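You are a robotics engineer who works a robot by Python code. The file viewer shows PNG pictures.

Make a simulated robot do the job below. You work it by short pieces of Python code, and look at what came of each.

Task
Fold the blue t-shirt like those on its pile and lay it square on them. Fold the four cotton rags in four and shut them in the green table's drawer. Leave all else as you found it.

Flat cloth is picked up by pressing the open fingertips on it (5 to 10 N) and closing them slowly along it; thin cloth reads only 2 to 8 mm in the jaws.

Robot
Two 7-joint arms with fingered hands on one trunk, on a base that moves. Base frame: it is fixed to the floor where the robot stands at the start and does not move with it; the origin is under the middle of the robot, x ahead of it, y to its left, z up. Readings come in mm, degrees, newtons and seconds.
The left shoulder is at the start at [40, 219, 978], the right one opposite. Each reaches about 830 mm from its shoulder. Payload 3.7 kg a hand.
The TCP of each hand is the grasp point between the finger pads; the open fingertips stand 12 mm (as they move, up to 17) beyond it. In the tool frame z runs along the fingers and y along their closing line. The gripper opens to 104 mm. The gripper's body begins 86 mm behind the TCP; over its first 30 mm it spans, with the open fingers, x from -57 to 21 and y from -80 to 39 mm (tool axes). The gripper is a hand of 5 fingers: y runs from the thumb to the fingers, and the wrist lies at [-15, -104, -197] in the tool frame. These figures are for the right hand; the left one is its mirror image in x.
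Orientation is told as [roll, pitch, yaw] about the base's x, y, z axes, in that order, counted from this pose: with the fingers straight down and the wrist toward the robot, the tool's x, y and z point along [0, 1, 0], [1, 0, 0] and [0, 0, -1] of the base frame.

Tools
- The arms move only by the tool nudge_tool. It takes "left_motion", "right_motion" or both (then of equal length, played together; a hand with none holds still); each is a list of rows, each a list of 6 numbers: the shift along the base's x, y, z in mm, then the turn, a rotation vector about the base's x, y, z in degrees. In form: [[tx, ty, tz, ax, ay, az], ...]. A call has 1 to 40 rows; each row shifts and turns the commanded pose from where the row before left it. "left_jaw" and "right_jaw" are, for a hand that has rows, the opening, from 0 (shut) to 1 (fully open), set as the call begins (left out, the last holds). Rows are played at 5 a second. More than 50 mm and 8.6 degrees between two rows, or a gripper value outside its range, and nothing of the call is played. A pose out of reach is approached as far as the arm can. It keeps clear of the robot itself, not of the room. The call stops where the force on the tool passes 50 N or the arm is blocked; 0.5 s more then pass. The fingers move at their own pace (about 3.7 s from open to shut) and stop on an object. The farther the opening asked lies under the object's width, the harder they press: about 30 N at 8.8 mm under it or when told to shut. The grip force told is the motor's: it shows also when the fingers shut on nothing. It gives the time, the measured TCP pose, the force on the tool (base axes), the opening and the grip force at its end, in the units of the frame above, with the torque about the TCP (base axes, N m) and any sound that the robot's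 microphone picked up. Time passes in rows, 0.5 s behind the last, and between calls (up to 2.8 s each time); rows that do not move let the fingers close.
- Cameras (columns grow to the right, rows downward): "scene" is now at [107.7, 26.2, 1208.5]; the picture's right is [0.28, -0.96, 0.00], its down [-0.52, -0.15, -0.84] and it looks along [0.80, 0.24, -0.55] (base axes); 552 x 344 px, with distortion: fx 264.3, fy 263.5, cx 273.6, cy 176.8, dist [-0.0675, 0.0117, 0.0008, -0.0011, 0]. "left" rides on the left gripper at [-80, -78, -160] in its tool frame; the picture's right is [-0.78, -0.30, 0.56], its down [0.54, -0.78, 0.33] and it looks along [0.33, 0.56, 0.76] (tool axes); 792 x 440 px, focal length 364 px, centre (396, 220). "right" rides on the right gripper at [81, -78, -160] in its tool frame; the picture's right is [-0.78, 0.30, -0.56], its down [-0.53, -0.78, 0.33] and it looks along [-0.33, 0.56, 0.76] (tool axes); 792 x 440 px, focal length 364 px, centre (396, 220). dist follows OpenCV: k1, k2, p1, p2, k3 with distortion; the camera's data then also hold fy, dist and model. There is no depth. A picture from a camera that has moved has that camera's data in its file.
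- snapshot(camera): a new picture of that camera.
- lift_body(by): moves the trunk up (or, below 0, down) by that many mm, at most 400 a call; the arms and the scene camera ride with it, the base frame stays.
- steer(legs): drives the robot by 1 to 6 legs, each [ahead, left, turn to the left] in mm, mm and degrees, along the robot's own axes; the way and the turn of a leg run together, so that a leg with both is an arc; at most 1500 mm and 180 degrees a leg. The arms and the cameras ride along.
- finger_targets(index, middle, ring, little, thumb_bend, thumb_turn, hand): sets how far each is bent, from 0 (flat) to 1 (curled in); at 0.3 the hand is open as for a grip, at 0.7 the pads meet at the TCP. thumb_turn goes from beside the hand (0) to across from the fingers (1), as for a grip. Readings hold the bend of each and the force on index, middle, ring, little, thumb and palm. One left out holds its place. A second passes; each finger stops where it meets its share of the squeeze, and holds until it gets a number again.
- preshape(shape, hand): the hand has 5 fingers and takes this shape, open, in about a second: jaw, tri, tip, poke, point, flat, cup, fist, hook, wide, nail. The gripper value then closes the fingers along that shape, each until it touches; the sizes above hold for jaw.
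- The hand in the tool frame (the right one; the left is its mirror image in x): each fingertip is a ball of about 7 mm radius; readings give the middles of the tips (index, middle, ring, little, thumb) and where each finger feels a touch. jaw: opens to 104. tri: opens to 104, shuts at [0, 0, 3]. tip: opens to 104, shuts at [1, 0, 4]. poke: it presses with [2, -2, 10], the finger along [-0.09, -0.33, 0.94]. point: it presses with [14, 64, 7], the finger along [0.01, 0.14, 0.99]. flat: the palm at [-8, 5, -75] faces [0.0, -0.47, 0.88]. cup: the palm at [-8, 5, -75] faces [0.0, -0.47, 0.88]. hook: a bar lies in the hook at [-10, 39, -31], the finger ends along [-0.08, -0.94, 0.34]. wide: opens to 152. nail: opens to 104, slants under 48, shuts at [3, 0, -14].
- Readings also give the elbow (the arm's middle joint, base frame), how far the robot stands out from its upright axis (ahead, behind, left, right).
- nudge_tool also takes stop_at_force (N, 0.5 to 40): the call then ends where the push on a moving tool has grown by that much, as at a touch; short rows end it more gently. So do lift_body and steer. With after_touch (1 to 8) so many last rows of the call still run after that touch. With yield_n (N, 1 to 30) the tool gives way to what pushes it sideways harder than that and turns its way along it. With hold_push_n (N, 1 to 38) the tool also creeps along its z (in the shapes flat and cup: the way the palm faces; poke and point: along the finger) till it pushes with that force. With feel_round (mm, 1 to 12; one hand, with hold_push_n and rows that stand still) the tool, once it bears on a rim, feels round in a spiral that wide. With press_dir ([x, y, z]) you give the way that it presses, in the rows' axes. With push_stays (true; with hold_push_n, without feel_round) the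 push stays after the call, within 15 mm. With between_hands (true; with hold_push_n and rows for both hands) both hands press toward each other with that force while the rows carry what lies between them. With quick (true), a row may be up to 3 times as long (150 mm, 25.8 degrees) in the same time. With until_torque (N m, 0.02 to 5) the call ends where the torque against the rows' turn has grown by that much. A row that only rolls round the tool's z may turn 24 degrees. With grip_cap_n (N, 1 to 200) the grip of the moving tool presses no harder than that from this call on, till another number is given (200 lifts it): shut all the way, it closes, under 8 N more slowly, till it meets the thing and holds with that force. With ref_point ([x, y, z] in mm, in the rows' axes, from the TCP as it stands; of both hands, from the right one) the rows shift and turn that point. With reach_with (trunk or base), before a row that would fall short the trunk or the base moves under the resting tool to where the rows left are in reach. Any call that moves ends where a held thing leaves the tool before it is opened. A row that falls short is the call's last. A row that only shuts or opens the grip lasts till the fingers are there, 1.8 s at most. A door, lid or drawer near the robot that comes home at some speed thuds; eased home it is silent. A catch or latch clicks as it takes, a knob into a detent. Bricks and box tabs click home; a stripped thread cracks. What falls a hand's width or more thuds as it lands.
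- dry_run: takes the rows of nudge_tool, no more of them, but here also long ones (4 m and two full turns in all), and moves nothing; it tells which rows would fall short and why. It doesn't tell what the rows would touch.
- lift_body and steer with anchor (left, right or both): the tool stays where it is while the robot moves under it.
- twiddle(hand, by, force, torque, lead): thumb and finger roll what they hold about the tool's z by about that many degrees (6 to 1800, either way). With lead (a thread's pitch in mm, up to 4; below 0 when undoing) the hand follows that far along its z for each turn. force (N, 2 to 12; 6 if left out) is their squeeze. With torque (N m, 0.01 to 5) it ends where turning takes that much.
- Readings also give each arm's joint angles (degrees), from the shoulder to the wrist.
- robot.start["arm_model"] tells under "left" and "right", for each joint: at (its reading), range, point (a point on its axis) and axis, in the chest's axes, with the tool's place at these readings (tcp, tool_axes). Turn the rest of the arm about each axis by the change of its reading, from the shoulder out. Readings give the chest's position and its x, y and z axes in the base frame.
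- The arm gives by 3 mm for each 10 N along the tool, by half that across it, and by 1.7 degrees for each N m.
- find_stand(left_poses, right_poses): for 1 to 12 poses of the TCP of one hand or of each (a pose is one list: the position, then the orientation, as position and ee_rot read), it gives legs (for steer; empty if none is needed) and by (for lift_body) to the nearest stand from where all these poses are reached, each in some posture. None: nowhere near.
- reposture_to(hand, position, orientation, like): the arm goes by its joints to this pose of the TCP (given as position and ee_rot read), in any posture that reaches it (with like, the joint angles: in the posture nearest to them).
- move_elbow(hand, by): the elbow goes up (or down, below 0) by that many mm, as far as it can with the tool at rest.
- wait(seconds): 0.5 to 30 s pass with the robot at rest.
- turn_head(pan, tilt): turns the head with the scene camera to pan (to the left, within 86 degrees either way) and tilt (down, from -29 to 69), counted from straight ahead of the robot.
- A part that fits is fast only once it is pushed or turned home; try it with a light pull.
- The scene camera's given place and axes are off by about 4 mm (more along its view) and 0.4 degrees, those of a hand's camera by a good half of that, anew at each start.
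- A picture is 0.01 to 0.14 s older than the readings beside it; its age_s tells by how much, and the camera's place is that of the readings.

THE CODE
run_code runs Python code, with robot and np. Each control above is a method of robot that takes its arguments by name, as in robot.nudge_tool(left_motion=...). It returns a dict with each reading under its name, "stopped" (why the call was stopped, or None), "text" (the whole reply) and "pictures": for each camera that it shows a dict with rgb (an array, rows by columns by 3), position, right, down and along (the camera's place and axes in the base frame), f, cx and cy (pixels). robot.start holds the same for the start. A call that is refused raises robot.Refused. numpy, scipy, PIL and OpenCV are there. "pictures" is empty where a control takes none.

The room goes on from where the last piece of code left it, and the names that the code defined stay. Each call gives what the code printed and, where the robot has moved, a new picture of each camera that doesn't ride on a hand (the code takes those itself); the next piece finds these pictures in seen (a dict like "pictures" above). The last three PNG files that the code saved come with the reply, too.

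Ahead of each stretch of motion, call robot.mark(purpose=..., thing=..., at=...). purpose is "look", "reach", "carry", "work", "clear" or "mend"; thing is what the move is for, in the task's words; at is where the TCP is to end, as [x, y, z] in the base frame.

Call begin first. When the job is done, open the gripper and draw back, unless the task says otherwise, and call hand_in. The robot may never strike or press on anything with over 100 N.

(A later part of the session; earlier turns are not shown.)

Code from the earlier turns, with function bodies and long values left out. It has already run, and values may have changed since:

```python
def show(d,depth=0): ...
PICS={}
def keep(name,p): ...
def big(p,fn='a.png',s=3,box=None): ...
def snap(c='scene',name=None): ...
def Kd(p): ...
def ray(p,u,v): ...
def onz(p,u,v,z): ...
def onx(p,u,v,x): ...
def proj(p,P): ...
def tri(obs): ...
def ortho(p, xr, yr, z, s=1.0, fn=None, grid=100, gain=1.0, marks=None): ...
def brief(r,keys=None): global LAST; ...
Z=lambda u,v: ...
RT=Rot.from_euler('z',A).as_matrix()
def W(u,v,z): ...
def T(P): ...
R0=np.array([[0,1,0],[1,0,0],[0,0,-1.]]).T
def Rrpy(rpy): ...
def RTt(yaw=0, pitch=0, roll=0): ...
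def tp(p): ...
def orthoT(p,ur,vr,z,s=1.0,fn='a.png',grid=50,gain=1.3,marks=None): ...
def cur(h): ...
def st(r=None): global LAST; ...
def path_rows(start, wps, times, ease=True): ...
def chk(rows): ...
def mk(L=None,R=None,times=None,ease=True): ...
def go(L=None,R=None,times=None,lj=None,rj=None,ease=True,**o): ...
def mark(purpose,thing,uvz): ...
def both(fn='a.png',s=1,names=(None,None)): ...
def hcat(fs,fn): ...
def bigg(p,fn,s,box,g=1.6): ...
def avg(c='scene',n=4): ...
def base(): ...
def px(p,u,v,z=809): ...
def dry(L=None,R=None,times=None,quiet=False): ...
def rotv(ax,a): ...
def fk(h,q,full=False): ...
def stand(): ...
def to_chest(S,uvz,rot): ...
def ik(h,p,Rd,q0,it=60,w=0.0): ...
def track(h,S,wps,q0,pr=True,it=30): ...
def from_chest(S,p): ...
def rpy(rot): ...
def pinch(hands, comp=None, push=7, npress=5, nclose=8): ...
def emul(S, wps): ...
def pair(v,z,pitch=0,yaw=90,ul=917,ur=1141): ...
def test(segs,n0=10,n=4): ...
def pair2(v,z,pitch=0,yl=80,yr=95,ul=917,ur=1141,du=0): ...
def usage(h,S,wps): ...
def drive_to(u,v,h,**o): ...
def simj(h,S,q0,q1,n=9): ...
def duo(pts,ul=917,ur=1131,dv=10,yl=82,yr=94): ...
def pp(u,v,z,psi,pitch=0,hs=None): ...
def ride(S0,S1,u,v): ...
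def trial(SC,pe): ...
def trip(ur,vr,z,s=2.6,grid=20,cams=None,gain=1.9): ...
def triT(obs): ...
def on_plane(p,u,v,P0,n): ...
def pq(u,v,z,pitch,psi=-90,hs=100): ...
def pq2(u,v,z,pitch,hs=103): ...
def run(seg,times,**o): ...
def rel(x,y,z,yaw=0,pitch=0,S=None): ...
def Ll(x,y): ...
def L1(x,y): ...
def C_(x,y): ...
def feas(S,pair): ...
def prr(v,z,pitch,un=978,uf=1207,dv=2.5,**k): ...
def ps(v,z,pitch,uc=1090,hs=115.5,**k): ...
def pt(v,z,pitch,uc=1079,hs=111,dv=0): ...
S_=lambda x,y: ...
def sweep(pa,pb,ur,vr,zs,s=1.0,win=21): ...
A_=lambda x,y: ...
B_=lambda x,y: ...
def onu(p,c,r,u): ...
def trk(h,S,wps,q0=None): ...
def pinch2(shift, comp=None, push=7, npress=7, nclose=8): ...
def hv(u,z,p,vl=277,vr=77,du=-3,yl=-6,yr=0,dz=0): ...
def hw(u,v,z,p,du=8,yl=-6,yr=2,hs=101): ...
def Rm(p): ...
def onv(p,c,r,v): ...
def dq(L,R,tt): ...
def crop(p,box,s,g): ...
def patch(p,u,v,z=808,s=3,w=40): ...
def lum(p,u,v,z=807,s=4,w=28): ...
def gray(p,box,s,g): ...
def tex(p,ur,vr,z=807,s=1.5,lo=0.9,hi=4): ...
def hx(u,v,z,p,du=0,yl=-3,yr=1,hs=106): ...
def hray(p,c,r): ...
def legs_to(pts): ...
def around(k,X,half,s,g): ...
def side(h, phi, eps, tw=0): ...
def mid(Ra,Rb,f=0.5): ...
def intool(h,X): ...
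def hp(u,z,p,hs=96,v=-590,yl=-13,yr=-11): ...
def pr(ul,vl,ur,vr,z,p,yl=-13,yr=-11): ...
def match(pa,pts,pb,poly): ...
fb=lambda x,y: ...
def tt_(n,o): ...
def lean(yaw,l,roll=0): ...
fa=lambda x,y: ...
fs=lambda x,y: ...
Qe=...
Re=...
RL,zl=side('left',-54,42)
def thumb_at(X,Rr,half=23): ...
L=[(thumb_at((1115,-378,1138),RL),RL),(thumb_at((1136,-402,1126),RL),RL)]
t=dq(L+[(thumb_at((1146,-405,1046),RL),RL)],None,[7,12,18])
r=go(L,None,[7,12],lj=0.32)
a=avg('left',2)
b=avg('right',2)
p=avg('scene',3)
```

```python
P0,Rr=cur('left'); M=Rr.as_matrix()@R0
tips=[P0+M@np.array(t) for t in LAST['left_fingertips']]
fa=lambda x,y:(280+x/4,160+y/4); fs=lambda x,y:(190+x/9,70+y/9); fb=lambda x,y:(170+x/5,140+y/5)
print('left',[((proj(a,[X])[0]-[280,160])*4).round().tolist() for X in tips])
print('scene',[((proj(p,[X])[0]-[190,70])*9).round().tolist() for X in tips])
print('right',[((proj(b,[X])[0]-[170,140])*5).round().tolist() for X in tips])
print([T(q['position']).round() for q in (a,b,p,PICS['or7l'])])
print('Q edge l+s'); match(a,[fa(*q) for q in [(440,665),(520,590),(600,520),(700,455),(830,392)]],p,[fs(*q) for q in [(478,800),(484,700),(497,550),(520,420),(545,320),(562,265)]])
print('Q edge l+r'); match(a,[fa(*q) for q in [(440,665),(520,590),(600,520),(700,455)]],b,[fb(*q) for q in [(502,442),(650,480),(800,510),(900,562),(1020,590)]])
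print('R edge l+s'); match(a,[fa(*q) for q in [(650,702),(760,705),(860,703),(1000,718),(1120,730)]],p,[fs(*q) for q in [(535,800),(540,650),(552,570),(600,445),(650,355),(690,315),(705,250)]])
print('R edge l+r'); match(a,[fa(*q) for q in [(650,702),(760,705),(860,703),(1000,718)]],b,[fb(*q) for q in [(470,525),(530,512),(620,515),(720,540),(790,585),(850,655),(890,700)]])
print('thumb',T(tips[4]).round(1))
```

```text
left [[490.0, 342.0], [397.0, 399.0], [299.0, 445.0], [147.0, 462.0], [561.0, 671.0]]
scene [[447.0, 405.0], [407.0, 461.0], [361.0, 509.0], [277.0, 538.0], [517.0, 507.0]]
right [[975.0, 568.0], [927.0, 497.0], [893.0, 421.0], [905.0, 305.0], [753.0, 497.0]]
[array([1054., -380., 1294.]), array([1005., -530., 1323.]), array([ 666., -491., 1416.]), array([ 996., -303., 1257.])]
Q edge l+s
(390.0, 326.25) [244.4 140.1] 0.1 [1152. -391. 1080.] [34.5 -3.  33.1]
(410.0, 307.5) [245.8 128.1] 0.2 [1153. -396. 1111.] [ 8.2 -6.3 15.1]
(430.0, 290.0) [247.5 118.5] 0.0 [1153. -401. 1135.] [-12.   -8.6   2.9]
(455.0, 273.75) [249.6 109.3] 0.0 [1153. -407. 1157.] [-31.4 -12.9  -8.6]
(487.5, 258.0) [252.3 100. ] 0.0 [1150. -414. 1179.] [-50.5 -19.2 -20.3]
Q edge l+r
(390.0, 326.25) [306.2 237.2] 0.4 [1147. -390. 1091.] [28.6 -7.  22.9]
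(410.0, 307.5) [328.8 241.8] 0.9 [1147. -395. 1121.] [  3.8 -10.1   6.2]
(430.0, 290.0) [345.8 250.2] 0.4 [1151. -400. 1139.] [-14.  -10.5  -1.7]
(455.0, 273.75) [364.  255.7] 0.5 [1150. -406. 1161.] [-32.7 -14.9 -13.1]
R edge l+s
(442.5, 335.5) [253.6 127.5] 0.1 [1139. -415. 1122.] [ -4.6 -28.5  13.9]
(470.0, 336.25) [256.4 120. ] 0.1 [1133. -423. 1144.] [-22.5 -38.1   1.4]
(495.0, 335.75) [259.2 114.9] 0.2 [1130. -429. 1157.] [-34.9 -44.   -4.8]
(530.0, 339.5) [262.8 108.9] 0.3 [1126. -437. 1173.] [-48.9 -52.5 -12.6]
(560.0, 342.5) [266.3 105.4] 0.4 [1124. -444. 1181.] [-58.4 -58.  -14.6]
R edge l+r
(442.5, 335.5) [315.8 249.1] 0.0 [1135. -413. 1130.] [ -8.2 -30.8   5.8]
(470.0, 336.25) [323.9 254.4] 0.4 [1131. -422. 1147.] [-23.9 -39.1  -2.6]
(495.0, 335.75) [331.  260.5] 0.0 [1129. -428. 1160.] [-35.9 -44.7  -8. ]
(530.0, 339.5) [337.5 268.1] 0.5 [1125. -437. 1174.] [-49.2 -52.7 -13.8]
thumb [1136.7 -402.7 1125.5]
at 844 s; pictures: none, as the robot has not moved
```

```python
L=[(thumb_at(q,RL),RL) for q in [(1143,-399,1125),(1152,-411,1112),(1152,-409,1082),(1151,-405,1049)]]
tt=[2,5,9,14]
t=dq(L,None,tt); print(t); assert 'every row' in t
r=go(L,None,tt)
a=avg('left',2); b=avg('right',2); p=avg('scene',3); PICS['or9l']=a; PICS['or9r']=b; PICS['or9s']=p
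bigg(a,'a.png',4,(280,130,640,440),2.2); bigg(p,'b.png',9,(190,70,320,200),2.0); bigg(b,'c.png',5,(130,140,420,360),2.2)
```

```text
every row is in reach
t=850.1 stopped=None base(u,v,h)=[ 557. -496.],0.1 chestz=1199.1
  left: [1168.1 -390.4 1049.9] rot [-47.9  -0.4  36.2] F [-0.1, 0.2, -0.7] w 32.0 g 0.0 ff [0.0, 0.0, 0.0, 0.1, 0.0, 0.0] elbow [ 827. -106. 1065.]
  right: [1135.  -439.3 1208.3] rot [-24.7   3.   97.3] F [-0.3, 0.9, -0.6] w 0.0 g 30.1 ff [0.0, 0.1, 0.1, 0.1, 0.0, 0.1] elbow [ 903. -750. 1284.]
  >> left joints allow a turn about the tool's z of: [360.0, -100.0]
at 851 s; pictures: scene, a.png, b.png, c.png
```

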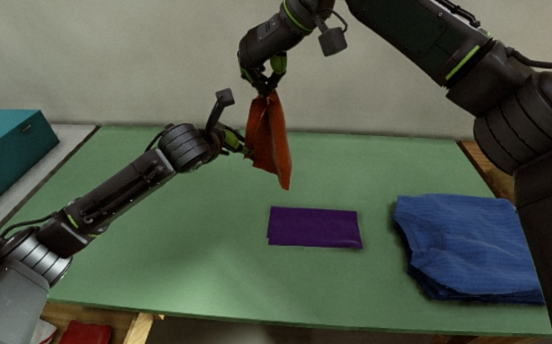

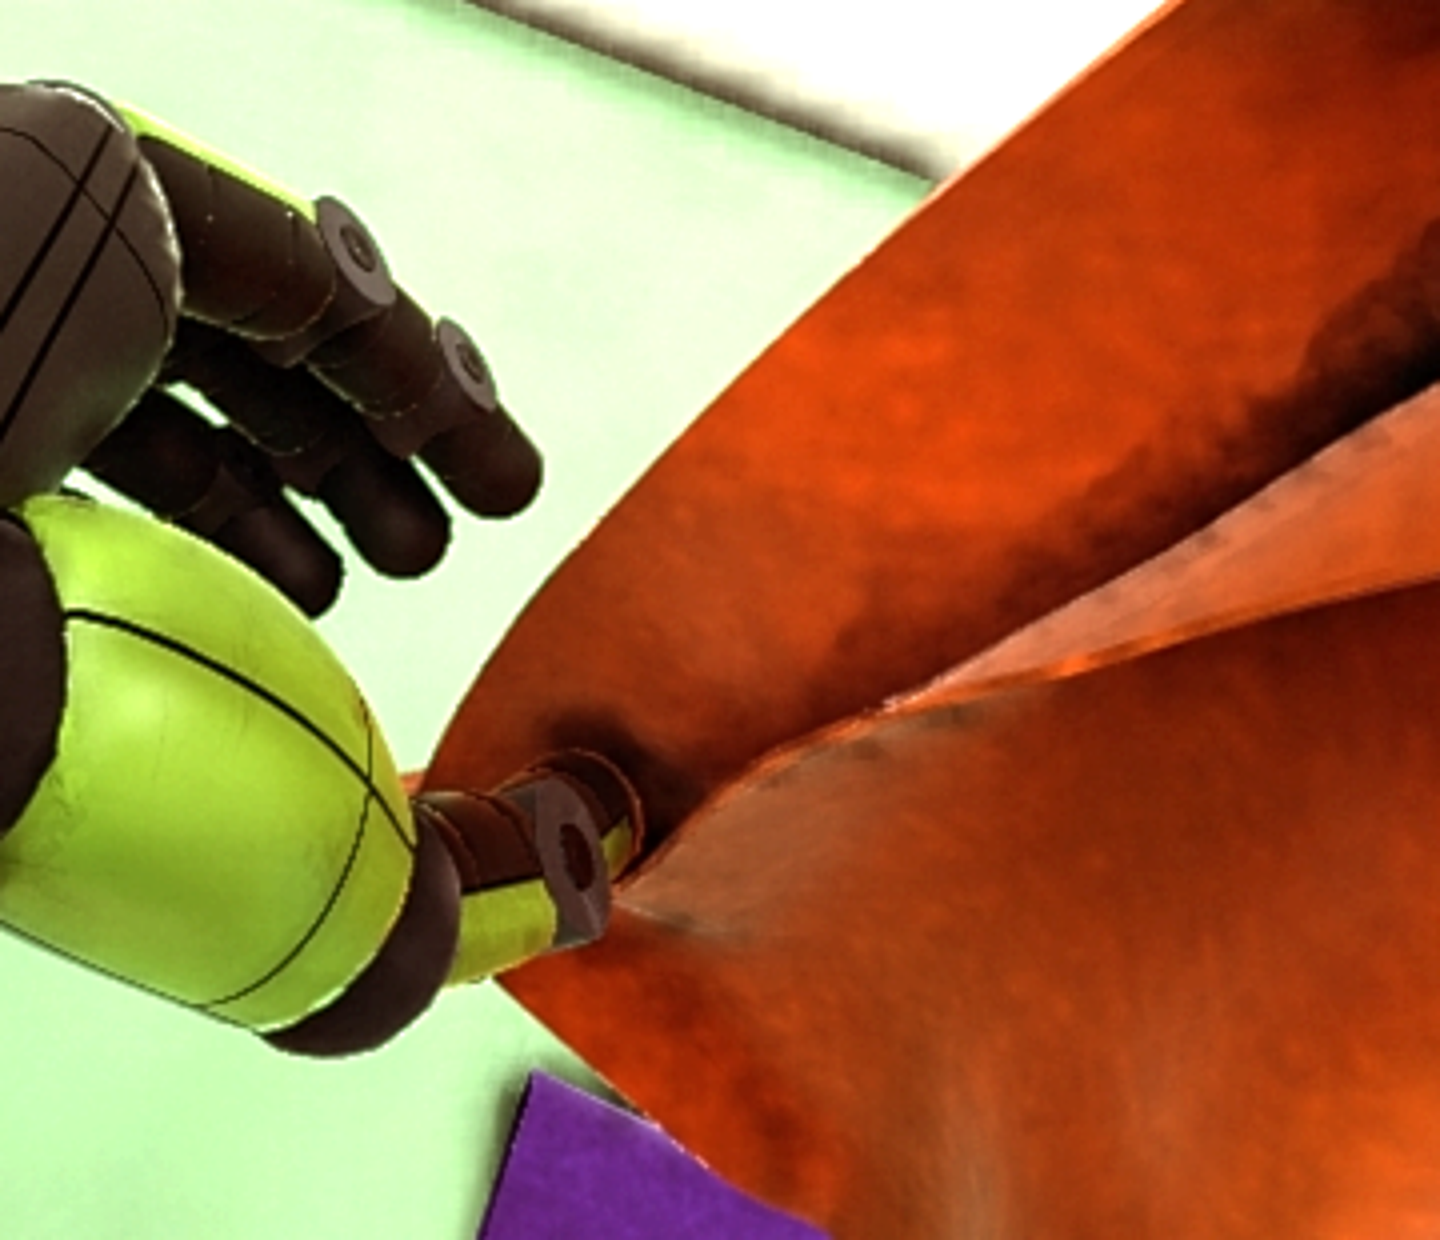

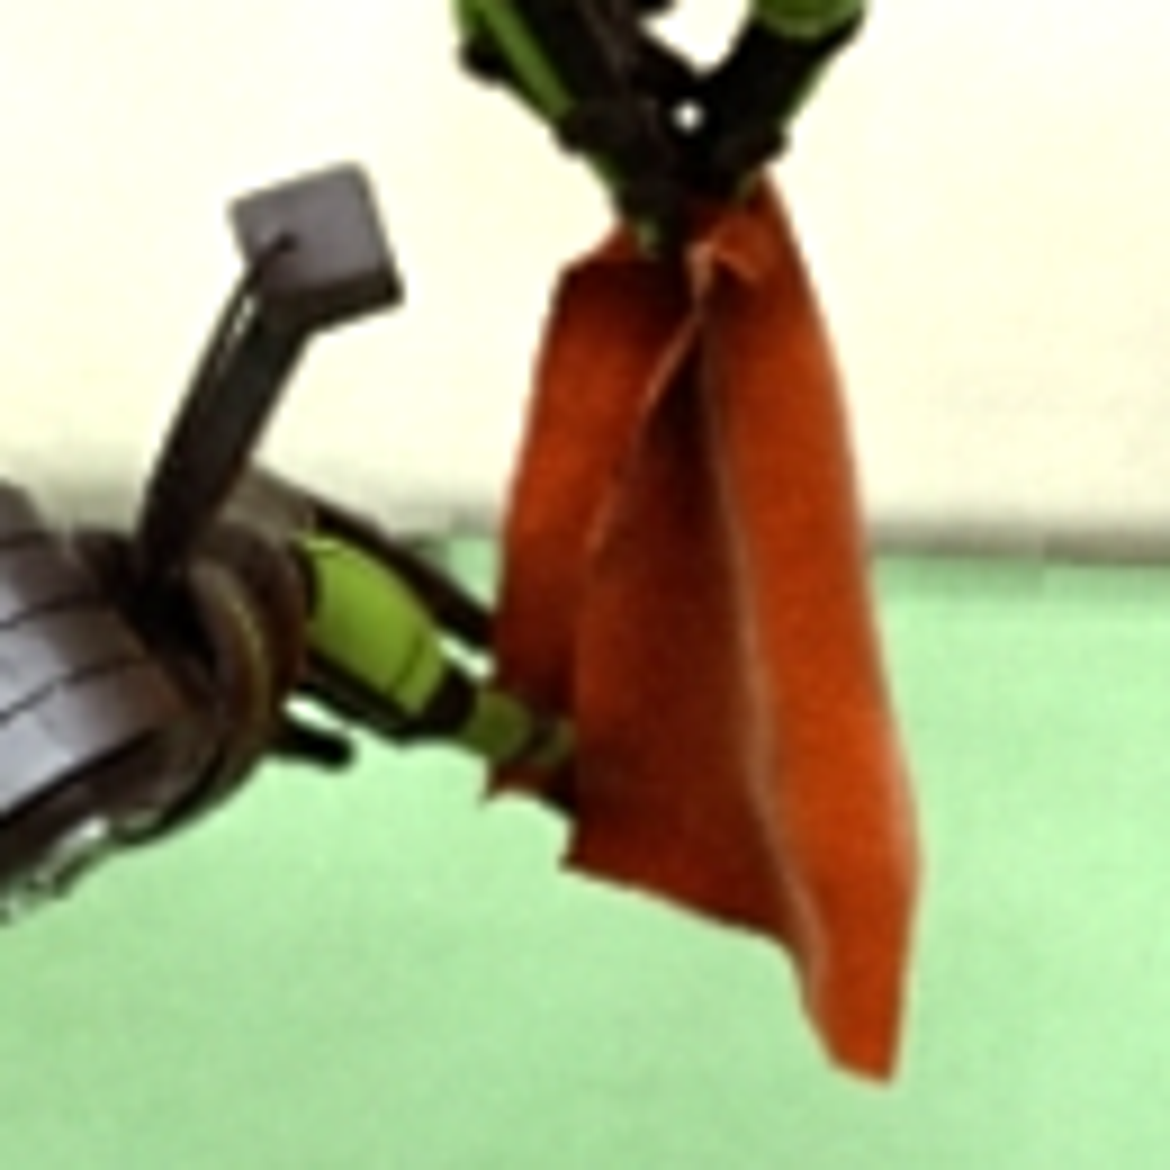

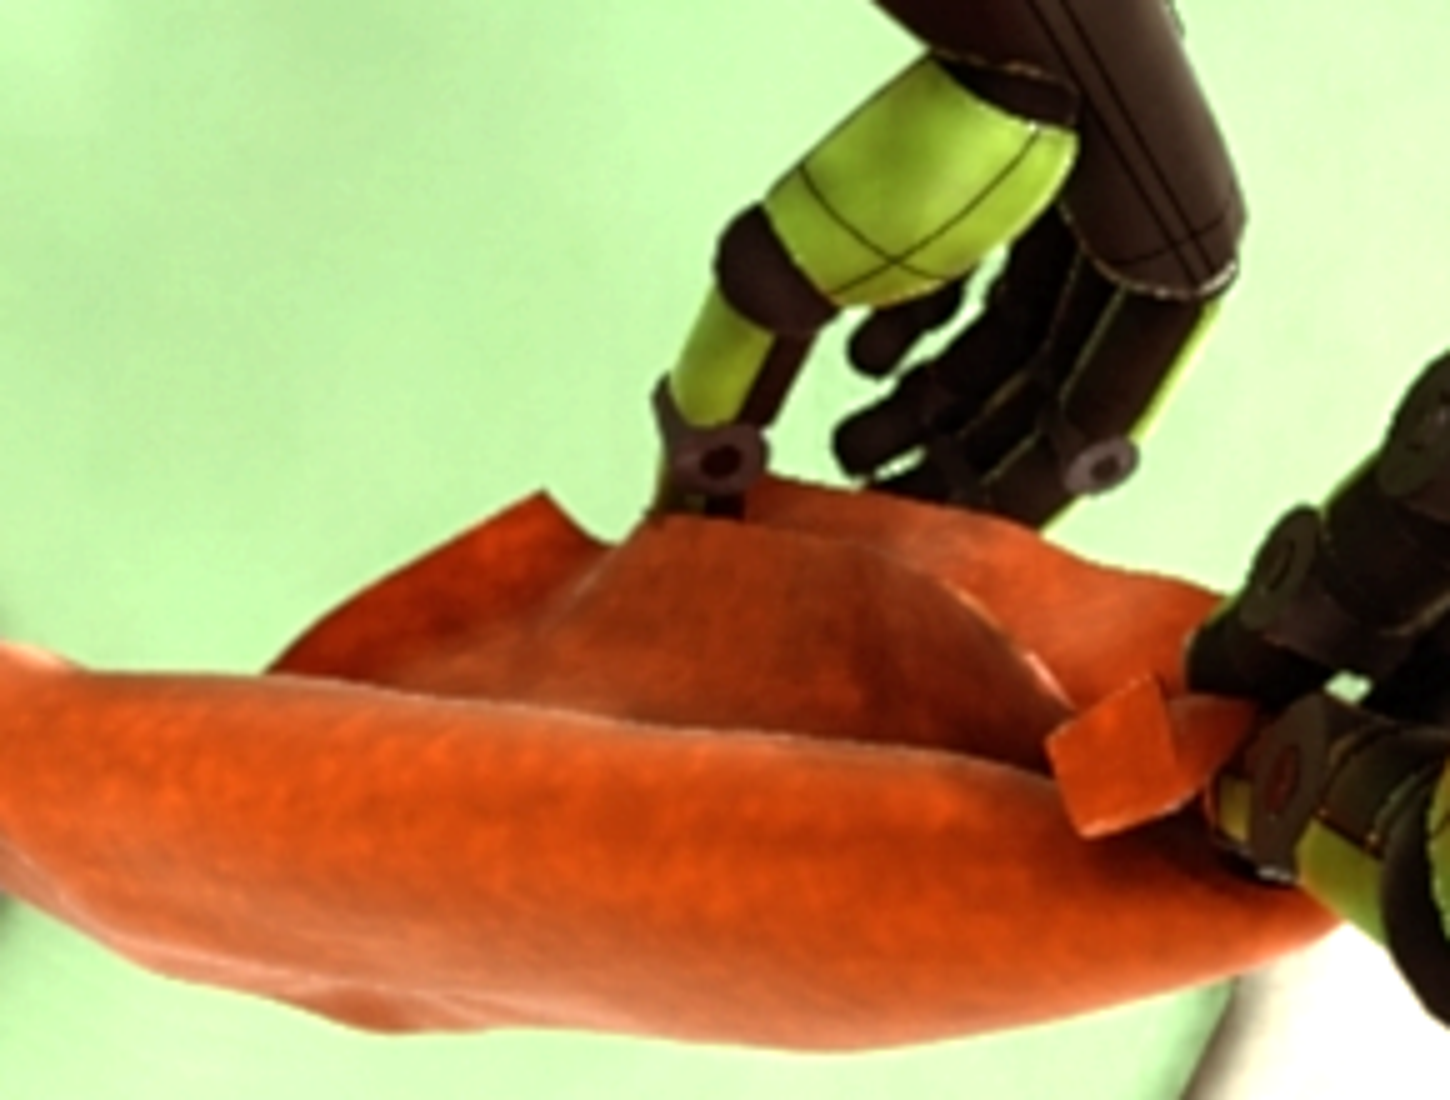

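```python
P0,Rr=cur('left'); M=Rr.as_matrix()@R0
G2=T(P0+M@np.array([-3,-12,3.])); print(G2, np.linalg.norm(G2-T(cur('right')[0])))
r=go([(tuple(G2),RL),(tuple(G2),RL)],None,[5,9],lj=0)
a=snap('left'); bigg(a,'a.png',4,(280,130,640,440),2.2)
RLe=RTt(-15,0)
L=[((1140,-320,1075),mid(RL,RLe,0.35)),((1080,-245,1092),mid(RL,RLe,0.75)),((1010,-205,1095),RLe)]
R=[((1125,-425,1190),lean(95,-18)),((1075,-395,1140),lean(92,-8)),((1010,-372,1095),lean(88,0))]
tt=[7,14,21]
rows=mk(L,R,tt); dd=np.linalg.norm((np.array(rows['left_motion'])[:,:3].cumsum(0)+cur('left')[0])-(np.array(rows['right_motion'])[:,:3].cumsum(0)+cur('right')[0]),axis=1); print(dd.round())
print(dq(L,R,tt))
```

```text
[1160.96281742 -400.90848879 1050.03086731] 164.92022662111307
t=856.0 stopped=None base(u,v,h)=[ 557. -496.],0.1 chestz=1199.1
  left: [1161.2 -400.6 1050.5] rot [-48.    0.2  36.2] F [0.4, 0.4, 0.2] w 0.0 g 30.0 ff [0.0, 0.0, 0.0, 0.0, 0.0, 0.0] elbow [ 829. -111. 1063.]
  right: [1135.  -439.3 1208.2] rot [-24.7   3.   97.3] F [-0.3, 1.0, -1.0] w 0.0 g 29.5 ff [0.0, 0.0, 0.1, 0.1, 0.0, 0.0] elbow [ 903. -750. 1284.]
  >> left joints allow a turn about the tool's z of: [360.0, -100.0]
[163. 161. 159. 158. 157. 156. 156. 156. 156. 155. 155. 156. 156. 158.
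 159. 160. 162. 164. 165. 166. 167.]
every row is in reach
at 856 s; pictures: scene, a.png
```

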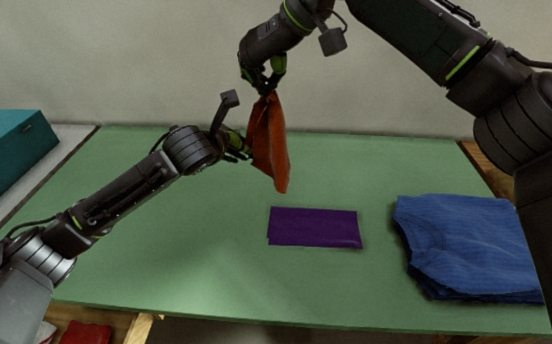

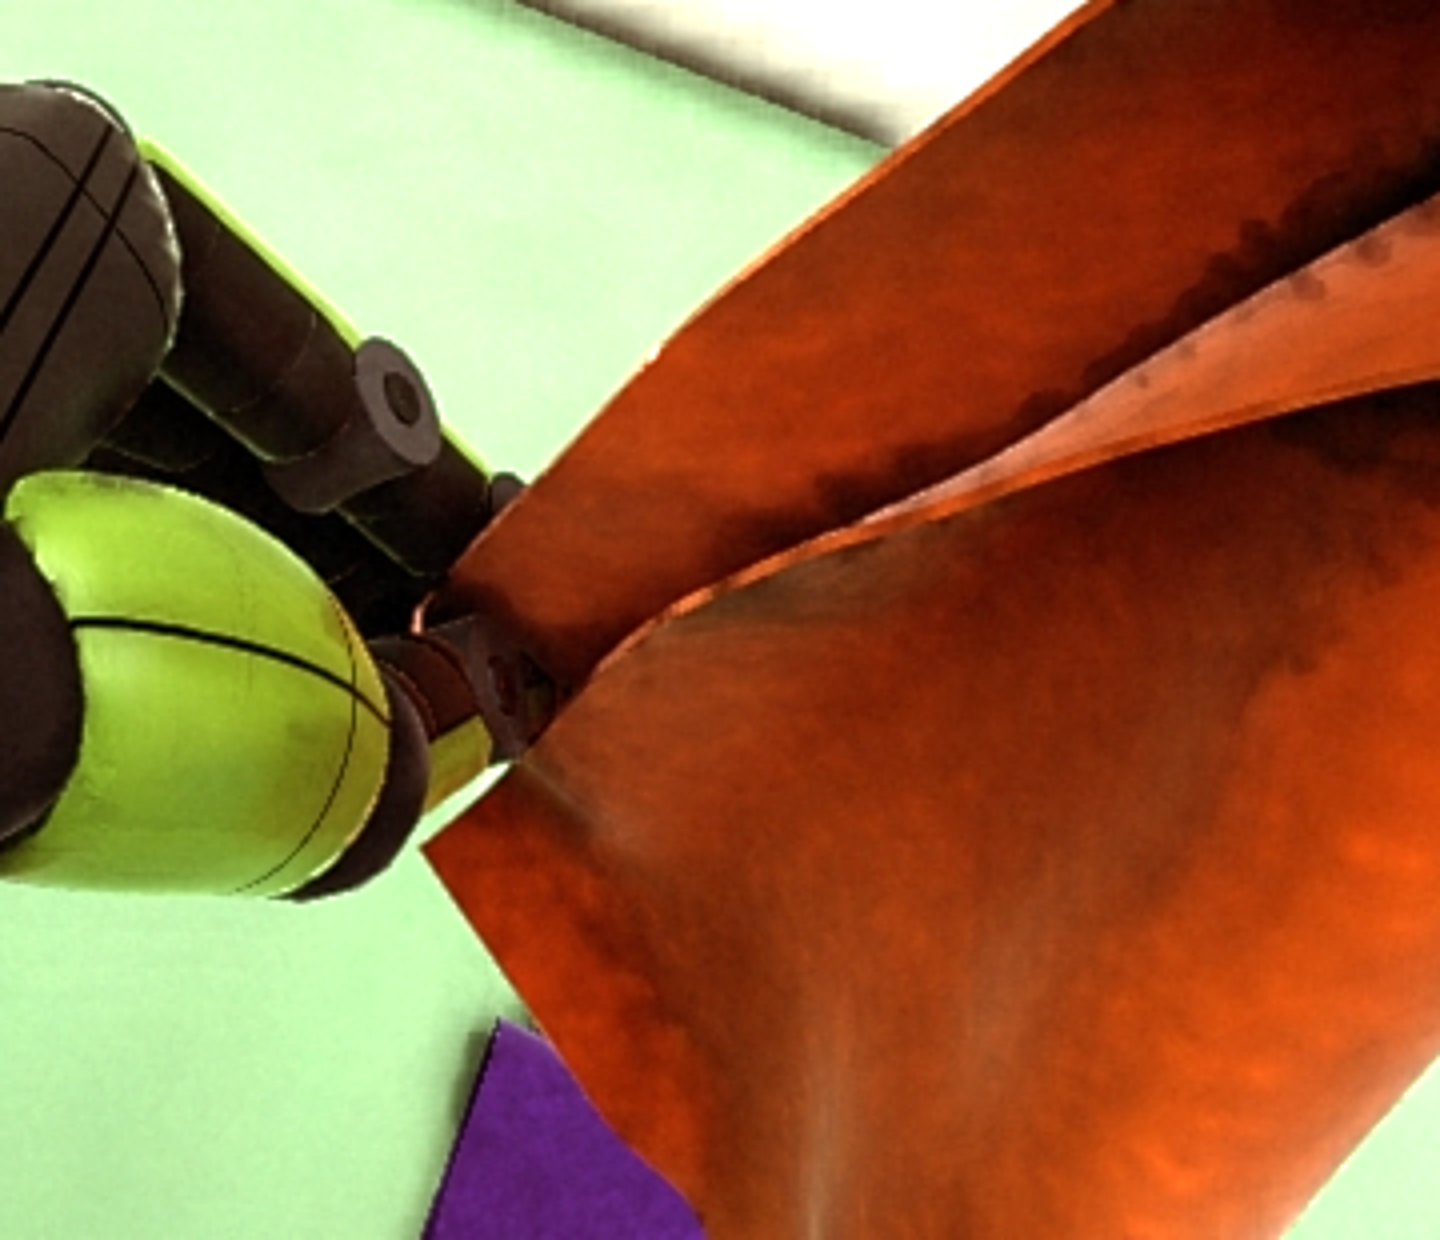

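```python
mark('work','orange cotton rag',(1010,-372,1095))
r=go(L,R,tt)
a,b=both('b.png',1,('or10l','or10r')); p=avg('scene',3); PICS['or10s']=p
bigg(p,'a.png',4,(60,60,380,320),1.7)
```

```text
t=861.0 stopped=None base(u,v,h)=[ 557. -496.],0.1 chestz=1199.9
  left: [1009.6 -208.1 1094.5] rot [ -0.1   0.  -15.4] F [2.7, -10.2, -2.3] w 0.0 g 30.4 ff [0.0, 0.0, 0.1, 0.0, 0.0, 0.0] elbow [ 713.   16. 1177.]
  right: [1007.9 -368.8 1096.3] rot [-0.  -0.2 88.3] F [-1.7, 10.9, 1.8] w 0.0 g 30.2 ff [0.0, 0.1, 0.0, 0.0, 0.0, 0.1] elbow [ 913. -743. 1229.]
  >> left joints allow a turn about the tool's z of: [180.0, -160.0]
  >> right joints allow a turn about the tool's z of: [140.0, -60.0]
at 862 s; pictures: scene, b.png, a.png
```

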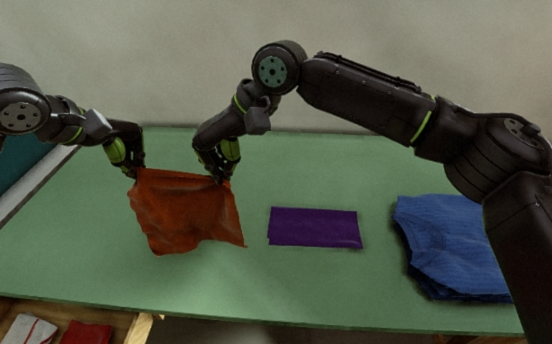

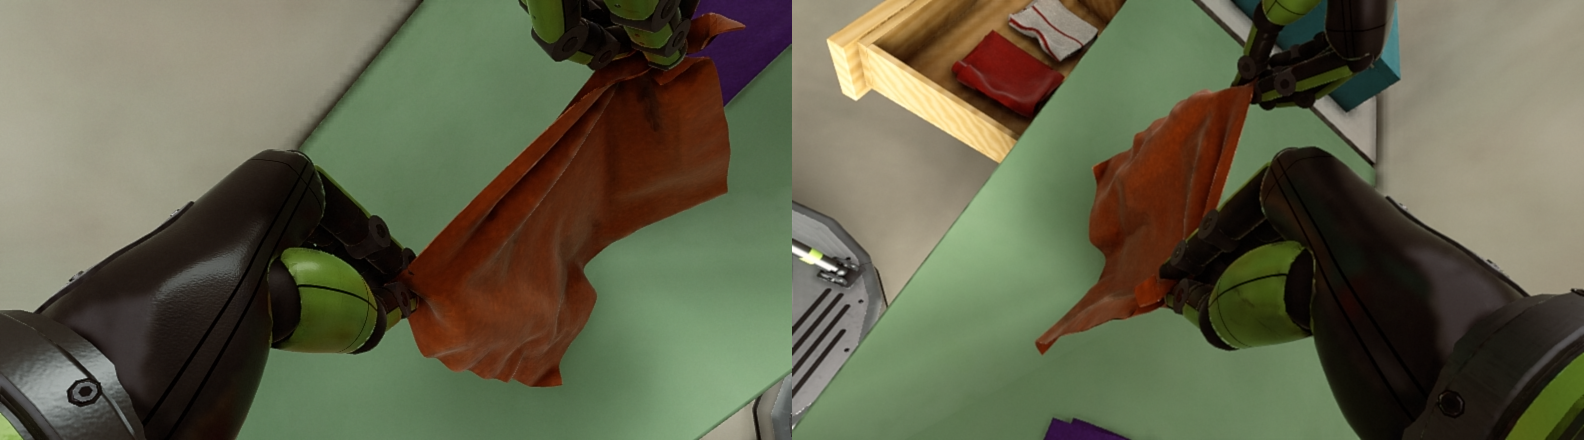

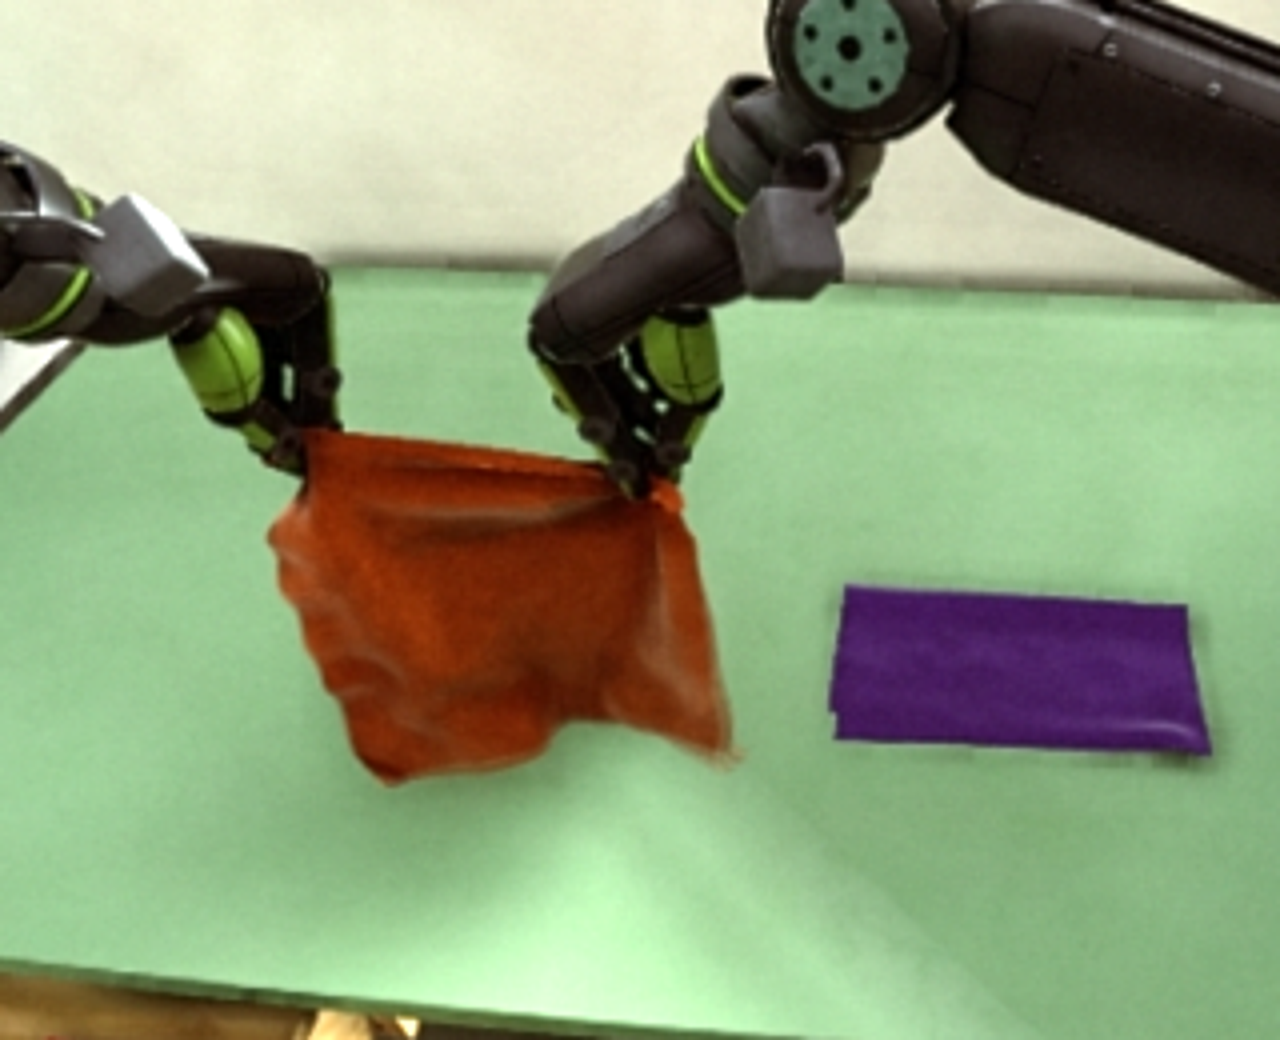

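```python
a=avg('left',2); b=avg('right',2); p=avg('scene',2)
bigg(a,'a.png',3,(340,0,792,420),2.0); bigg(p,'b.png',8,(115,150,265,270),1.9); bigg(b,'c.png',4,(220,50,500,380),2.0)
print(triT([(a,727,192),(p,244,249),(b,250,353)]), triT([(a,562,385),(p,158,256)]))
def ho(u,z,pt,vl=-207,vr=-362,du=0,yl=-15,yr=88): return (((u,vl,z),RTt(yl,pt)),((u+du,vr,z),lean(yr,pt*0.7)))
for u0 in (900,915,930):
    seg=[ho(u0+25,1070,1),ho(u0,1045,3),ho(u0+12,1028,3),ho(u0+65,985,5),ho(u0+135,935,8),ho(u0+205,895,8),ho(u0+265,882,4)]
    print(u0,dq([q[0] for q in seg],[q[1] for q in seg],[6,10,13,17,22,28,34]))
```

```text
(array([ 983., -401.,  910.]), [array([-13. ,  -6.5]), array([-0.5, -0.8]), array([-13.3,  -2.2])]) (array([ 953., -209.,  898.]), [array([ 0.5, -5. ]), array([-1.8,  0.8])])
900 right hand would fall short: row 30, 31, 32, 33, 34 (row 30: the arm is stretched; short by 9.0 mm and 0.0 degrees; no clear posture reaches the last 
915 right hand would fall short: row 28, 29, 30, 31, 32, 33, 34 (row 28: the arm is stretched; short by 5.0 mm and 0.0 degrees; no clear posture reaches t
930 right hand would fall short: row 27, 28, 29, 30, 31, 32, 33, 34 (row 27: the arm is stretched; short by 8.0 mm and 0.0 degrees; no clear posture reach
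at 864 s; pictures: scene, a.png, b.png, c.png
```

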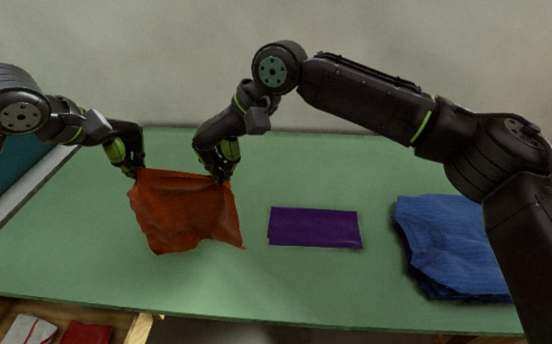

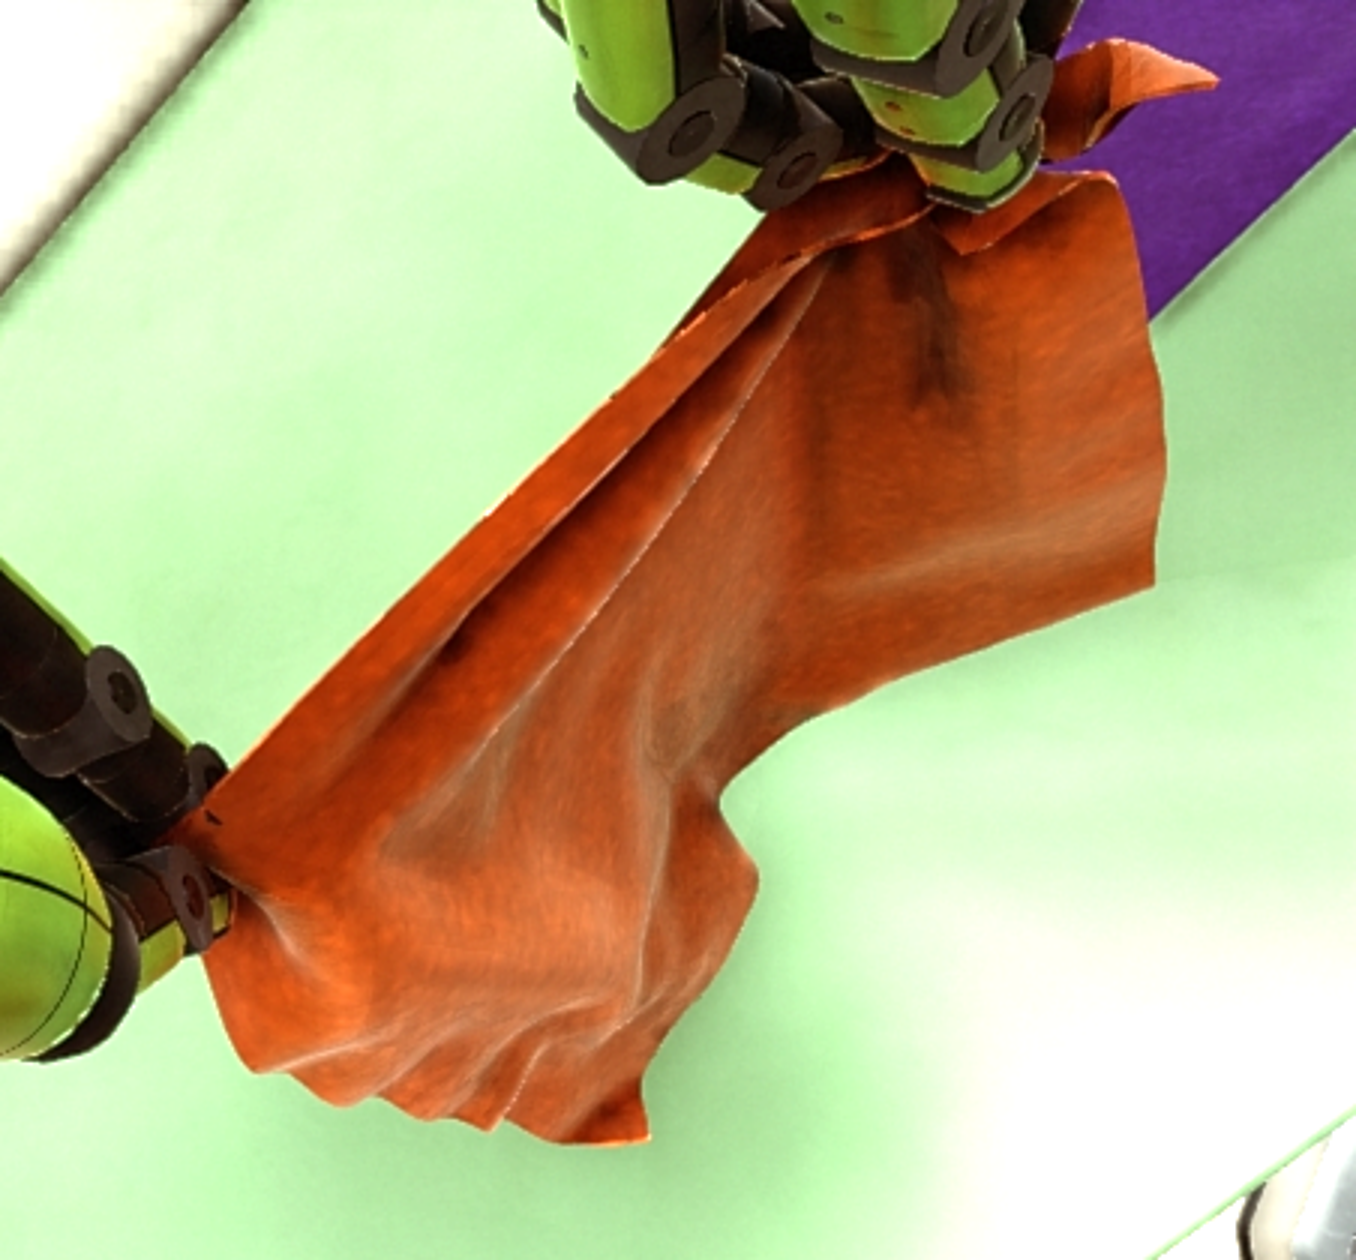

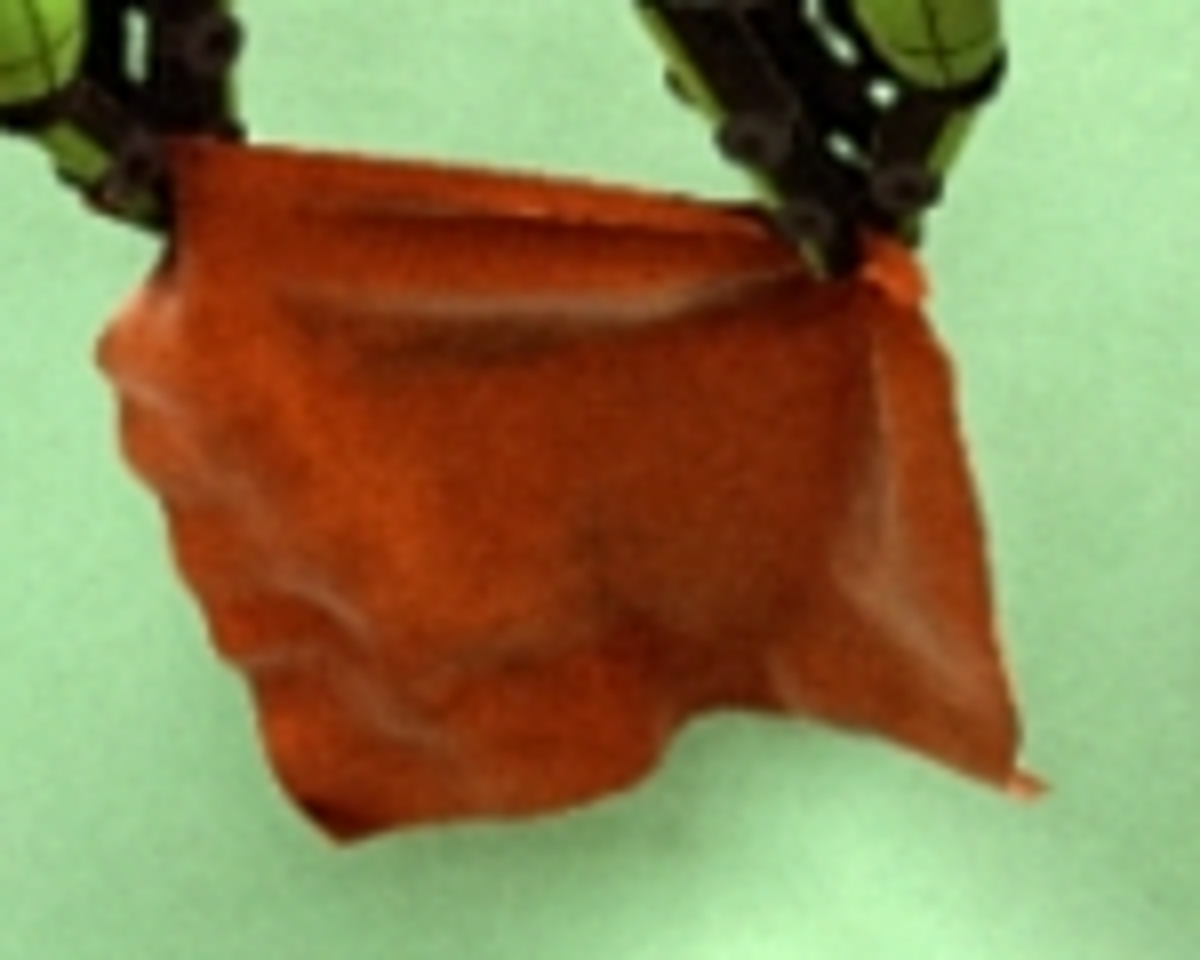

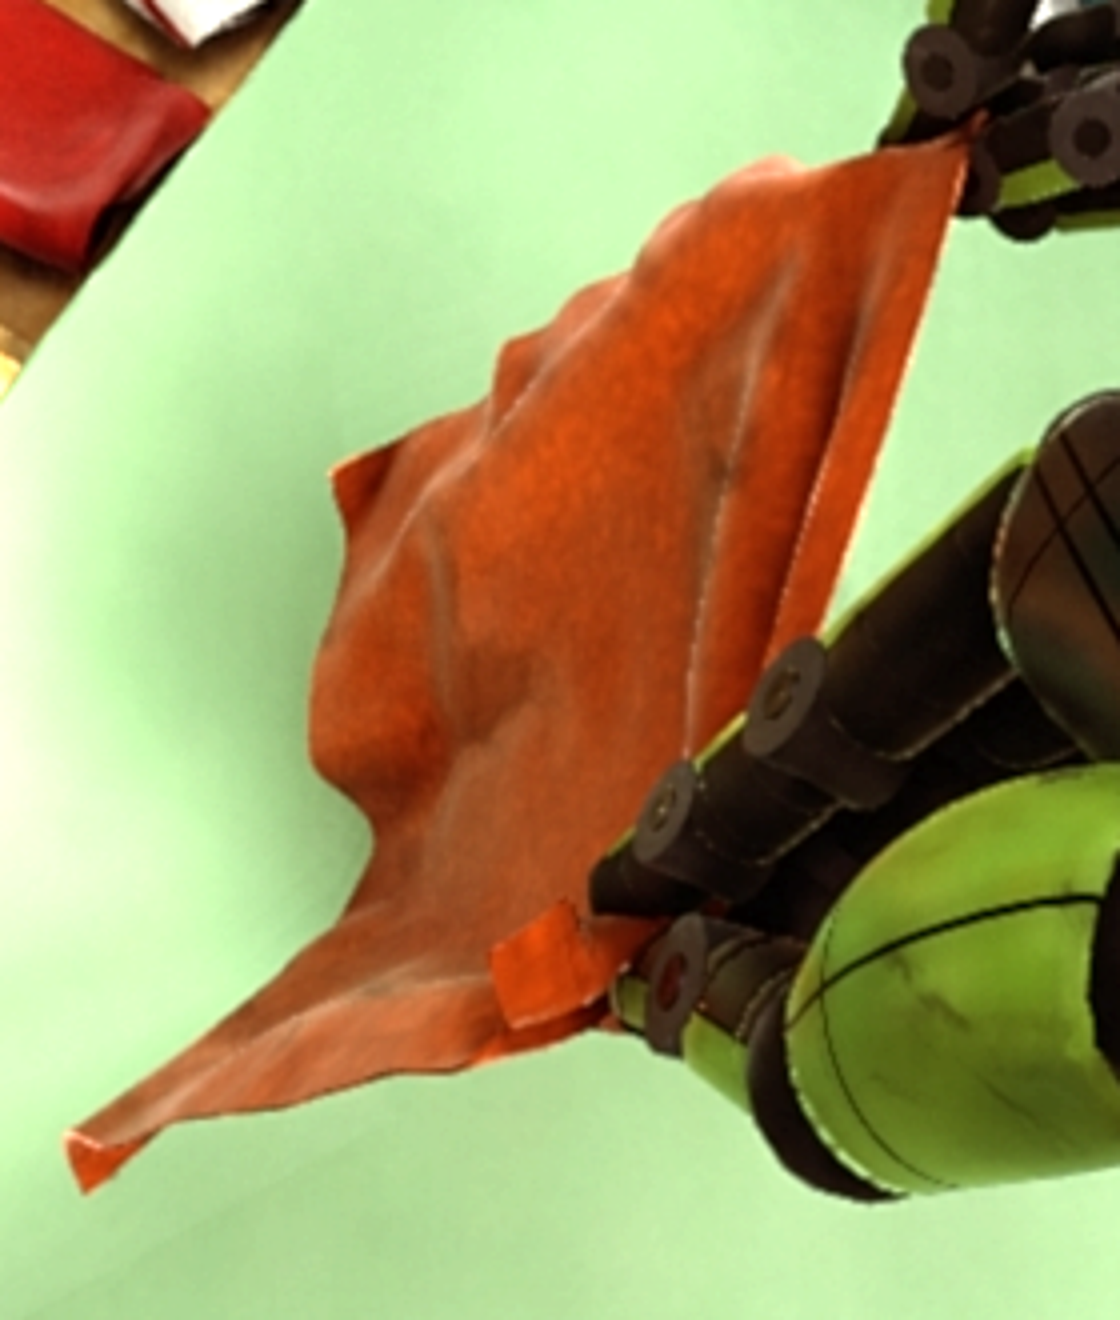

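```python
def ho(u,z,pl,lr,vl=-212,vr=-366,du=0,yl=-15,yr=85): return (((u,vl,z),RTt(yl,pl)),((u+du,vr,z),lean(yr,lr)))
seg=[ho(955,1040,1,0),ho(940,1010,2,0),ho(955,992,3,0),ho(1002,958,4,-2),ho(1062,915,5,-6,yr=82),ho(1125,880,5,-12,yr=78)]
tt=[6,10,13,17,22,29]
print(dq([q[0] for q in seg]+[ho(1180,876,0,-20,yr=70)[0]],[q[1] for q in seg]+[ho(1180,876,0,-20,yr=70)[1]],tt+[35]))
mark('work','orange cotton rag',(1125,-290,880))
r=run(seg,tt)
p=avg('scene',4); PICS['or11s']=p
bigg(p,'s.png',8,(130,160,290,300),2.0)
orthoT(p,(880,1200),(-480,-120),808,3,'a.png',grid=20,gain=1.8)
both('b.png',1,('or11l','or11r'))
```

```text
every row is in reach
{'left_motion': (16.0, 0.3), 'right_motion': (16.0, 1.0)} every row is in reach
t=869.9 stopped=None base(u,v,h)=[ 557. -496.],0.1 chestz=1199.2
  left: [1125.9 -212.1  880.8] rot [ -0.1   5.  -14.8] F [1.8, -6.8, -1.5] w 0.0 g 29.9 ff [0.0, 0.1, 0.0, 0.0, 0.1, 0.0] elbow [ 782.  -43. 1096.]
  right: [1125.4 -365.5  879.9] rot [-11.8  -2.4  78.5] F [-1.7, 7.5, 0.9] w 0.0 g 29.3 ff [0.0, 0.1, 0.0, 0.0, 0.1, 0.1] elbow [ 905. -708. 1121.]
  >> left joints allow a turn about the tool's z of: [80.0, -140.0]
  >> right joints allow a turn about the tool's z of: [10.0, -30.0]
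at 870 s; pictures: scene, s.png, a.png, b.png
```

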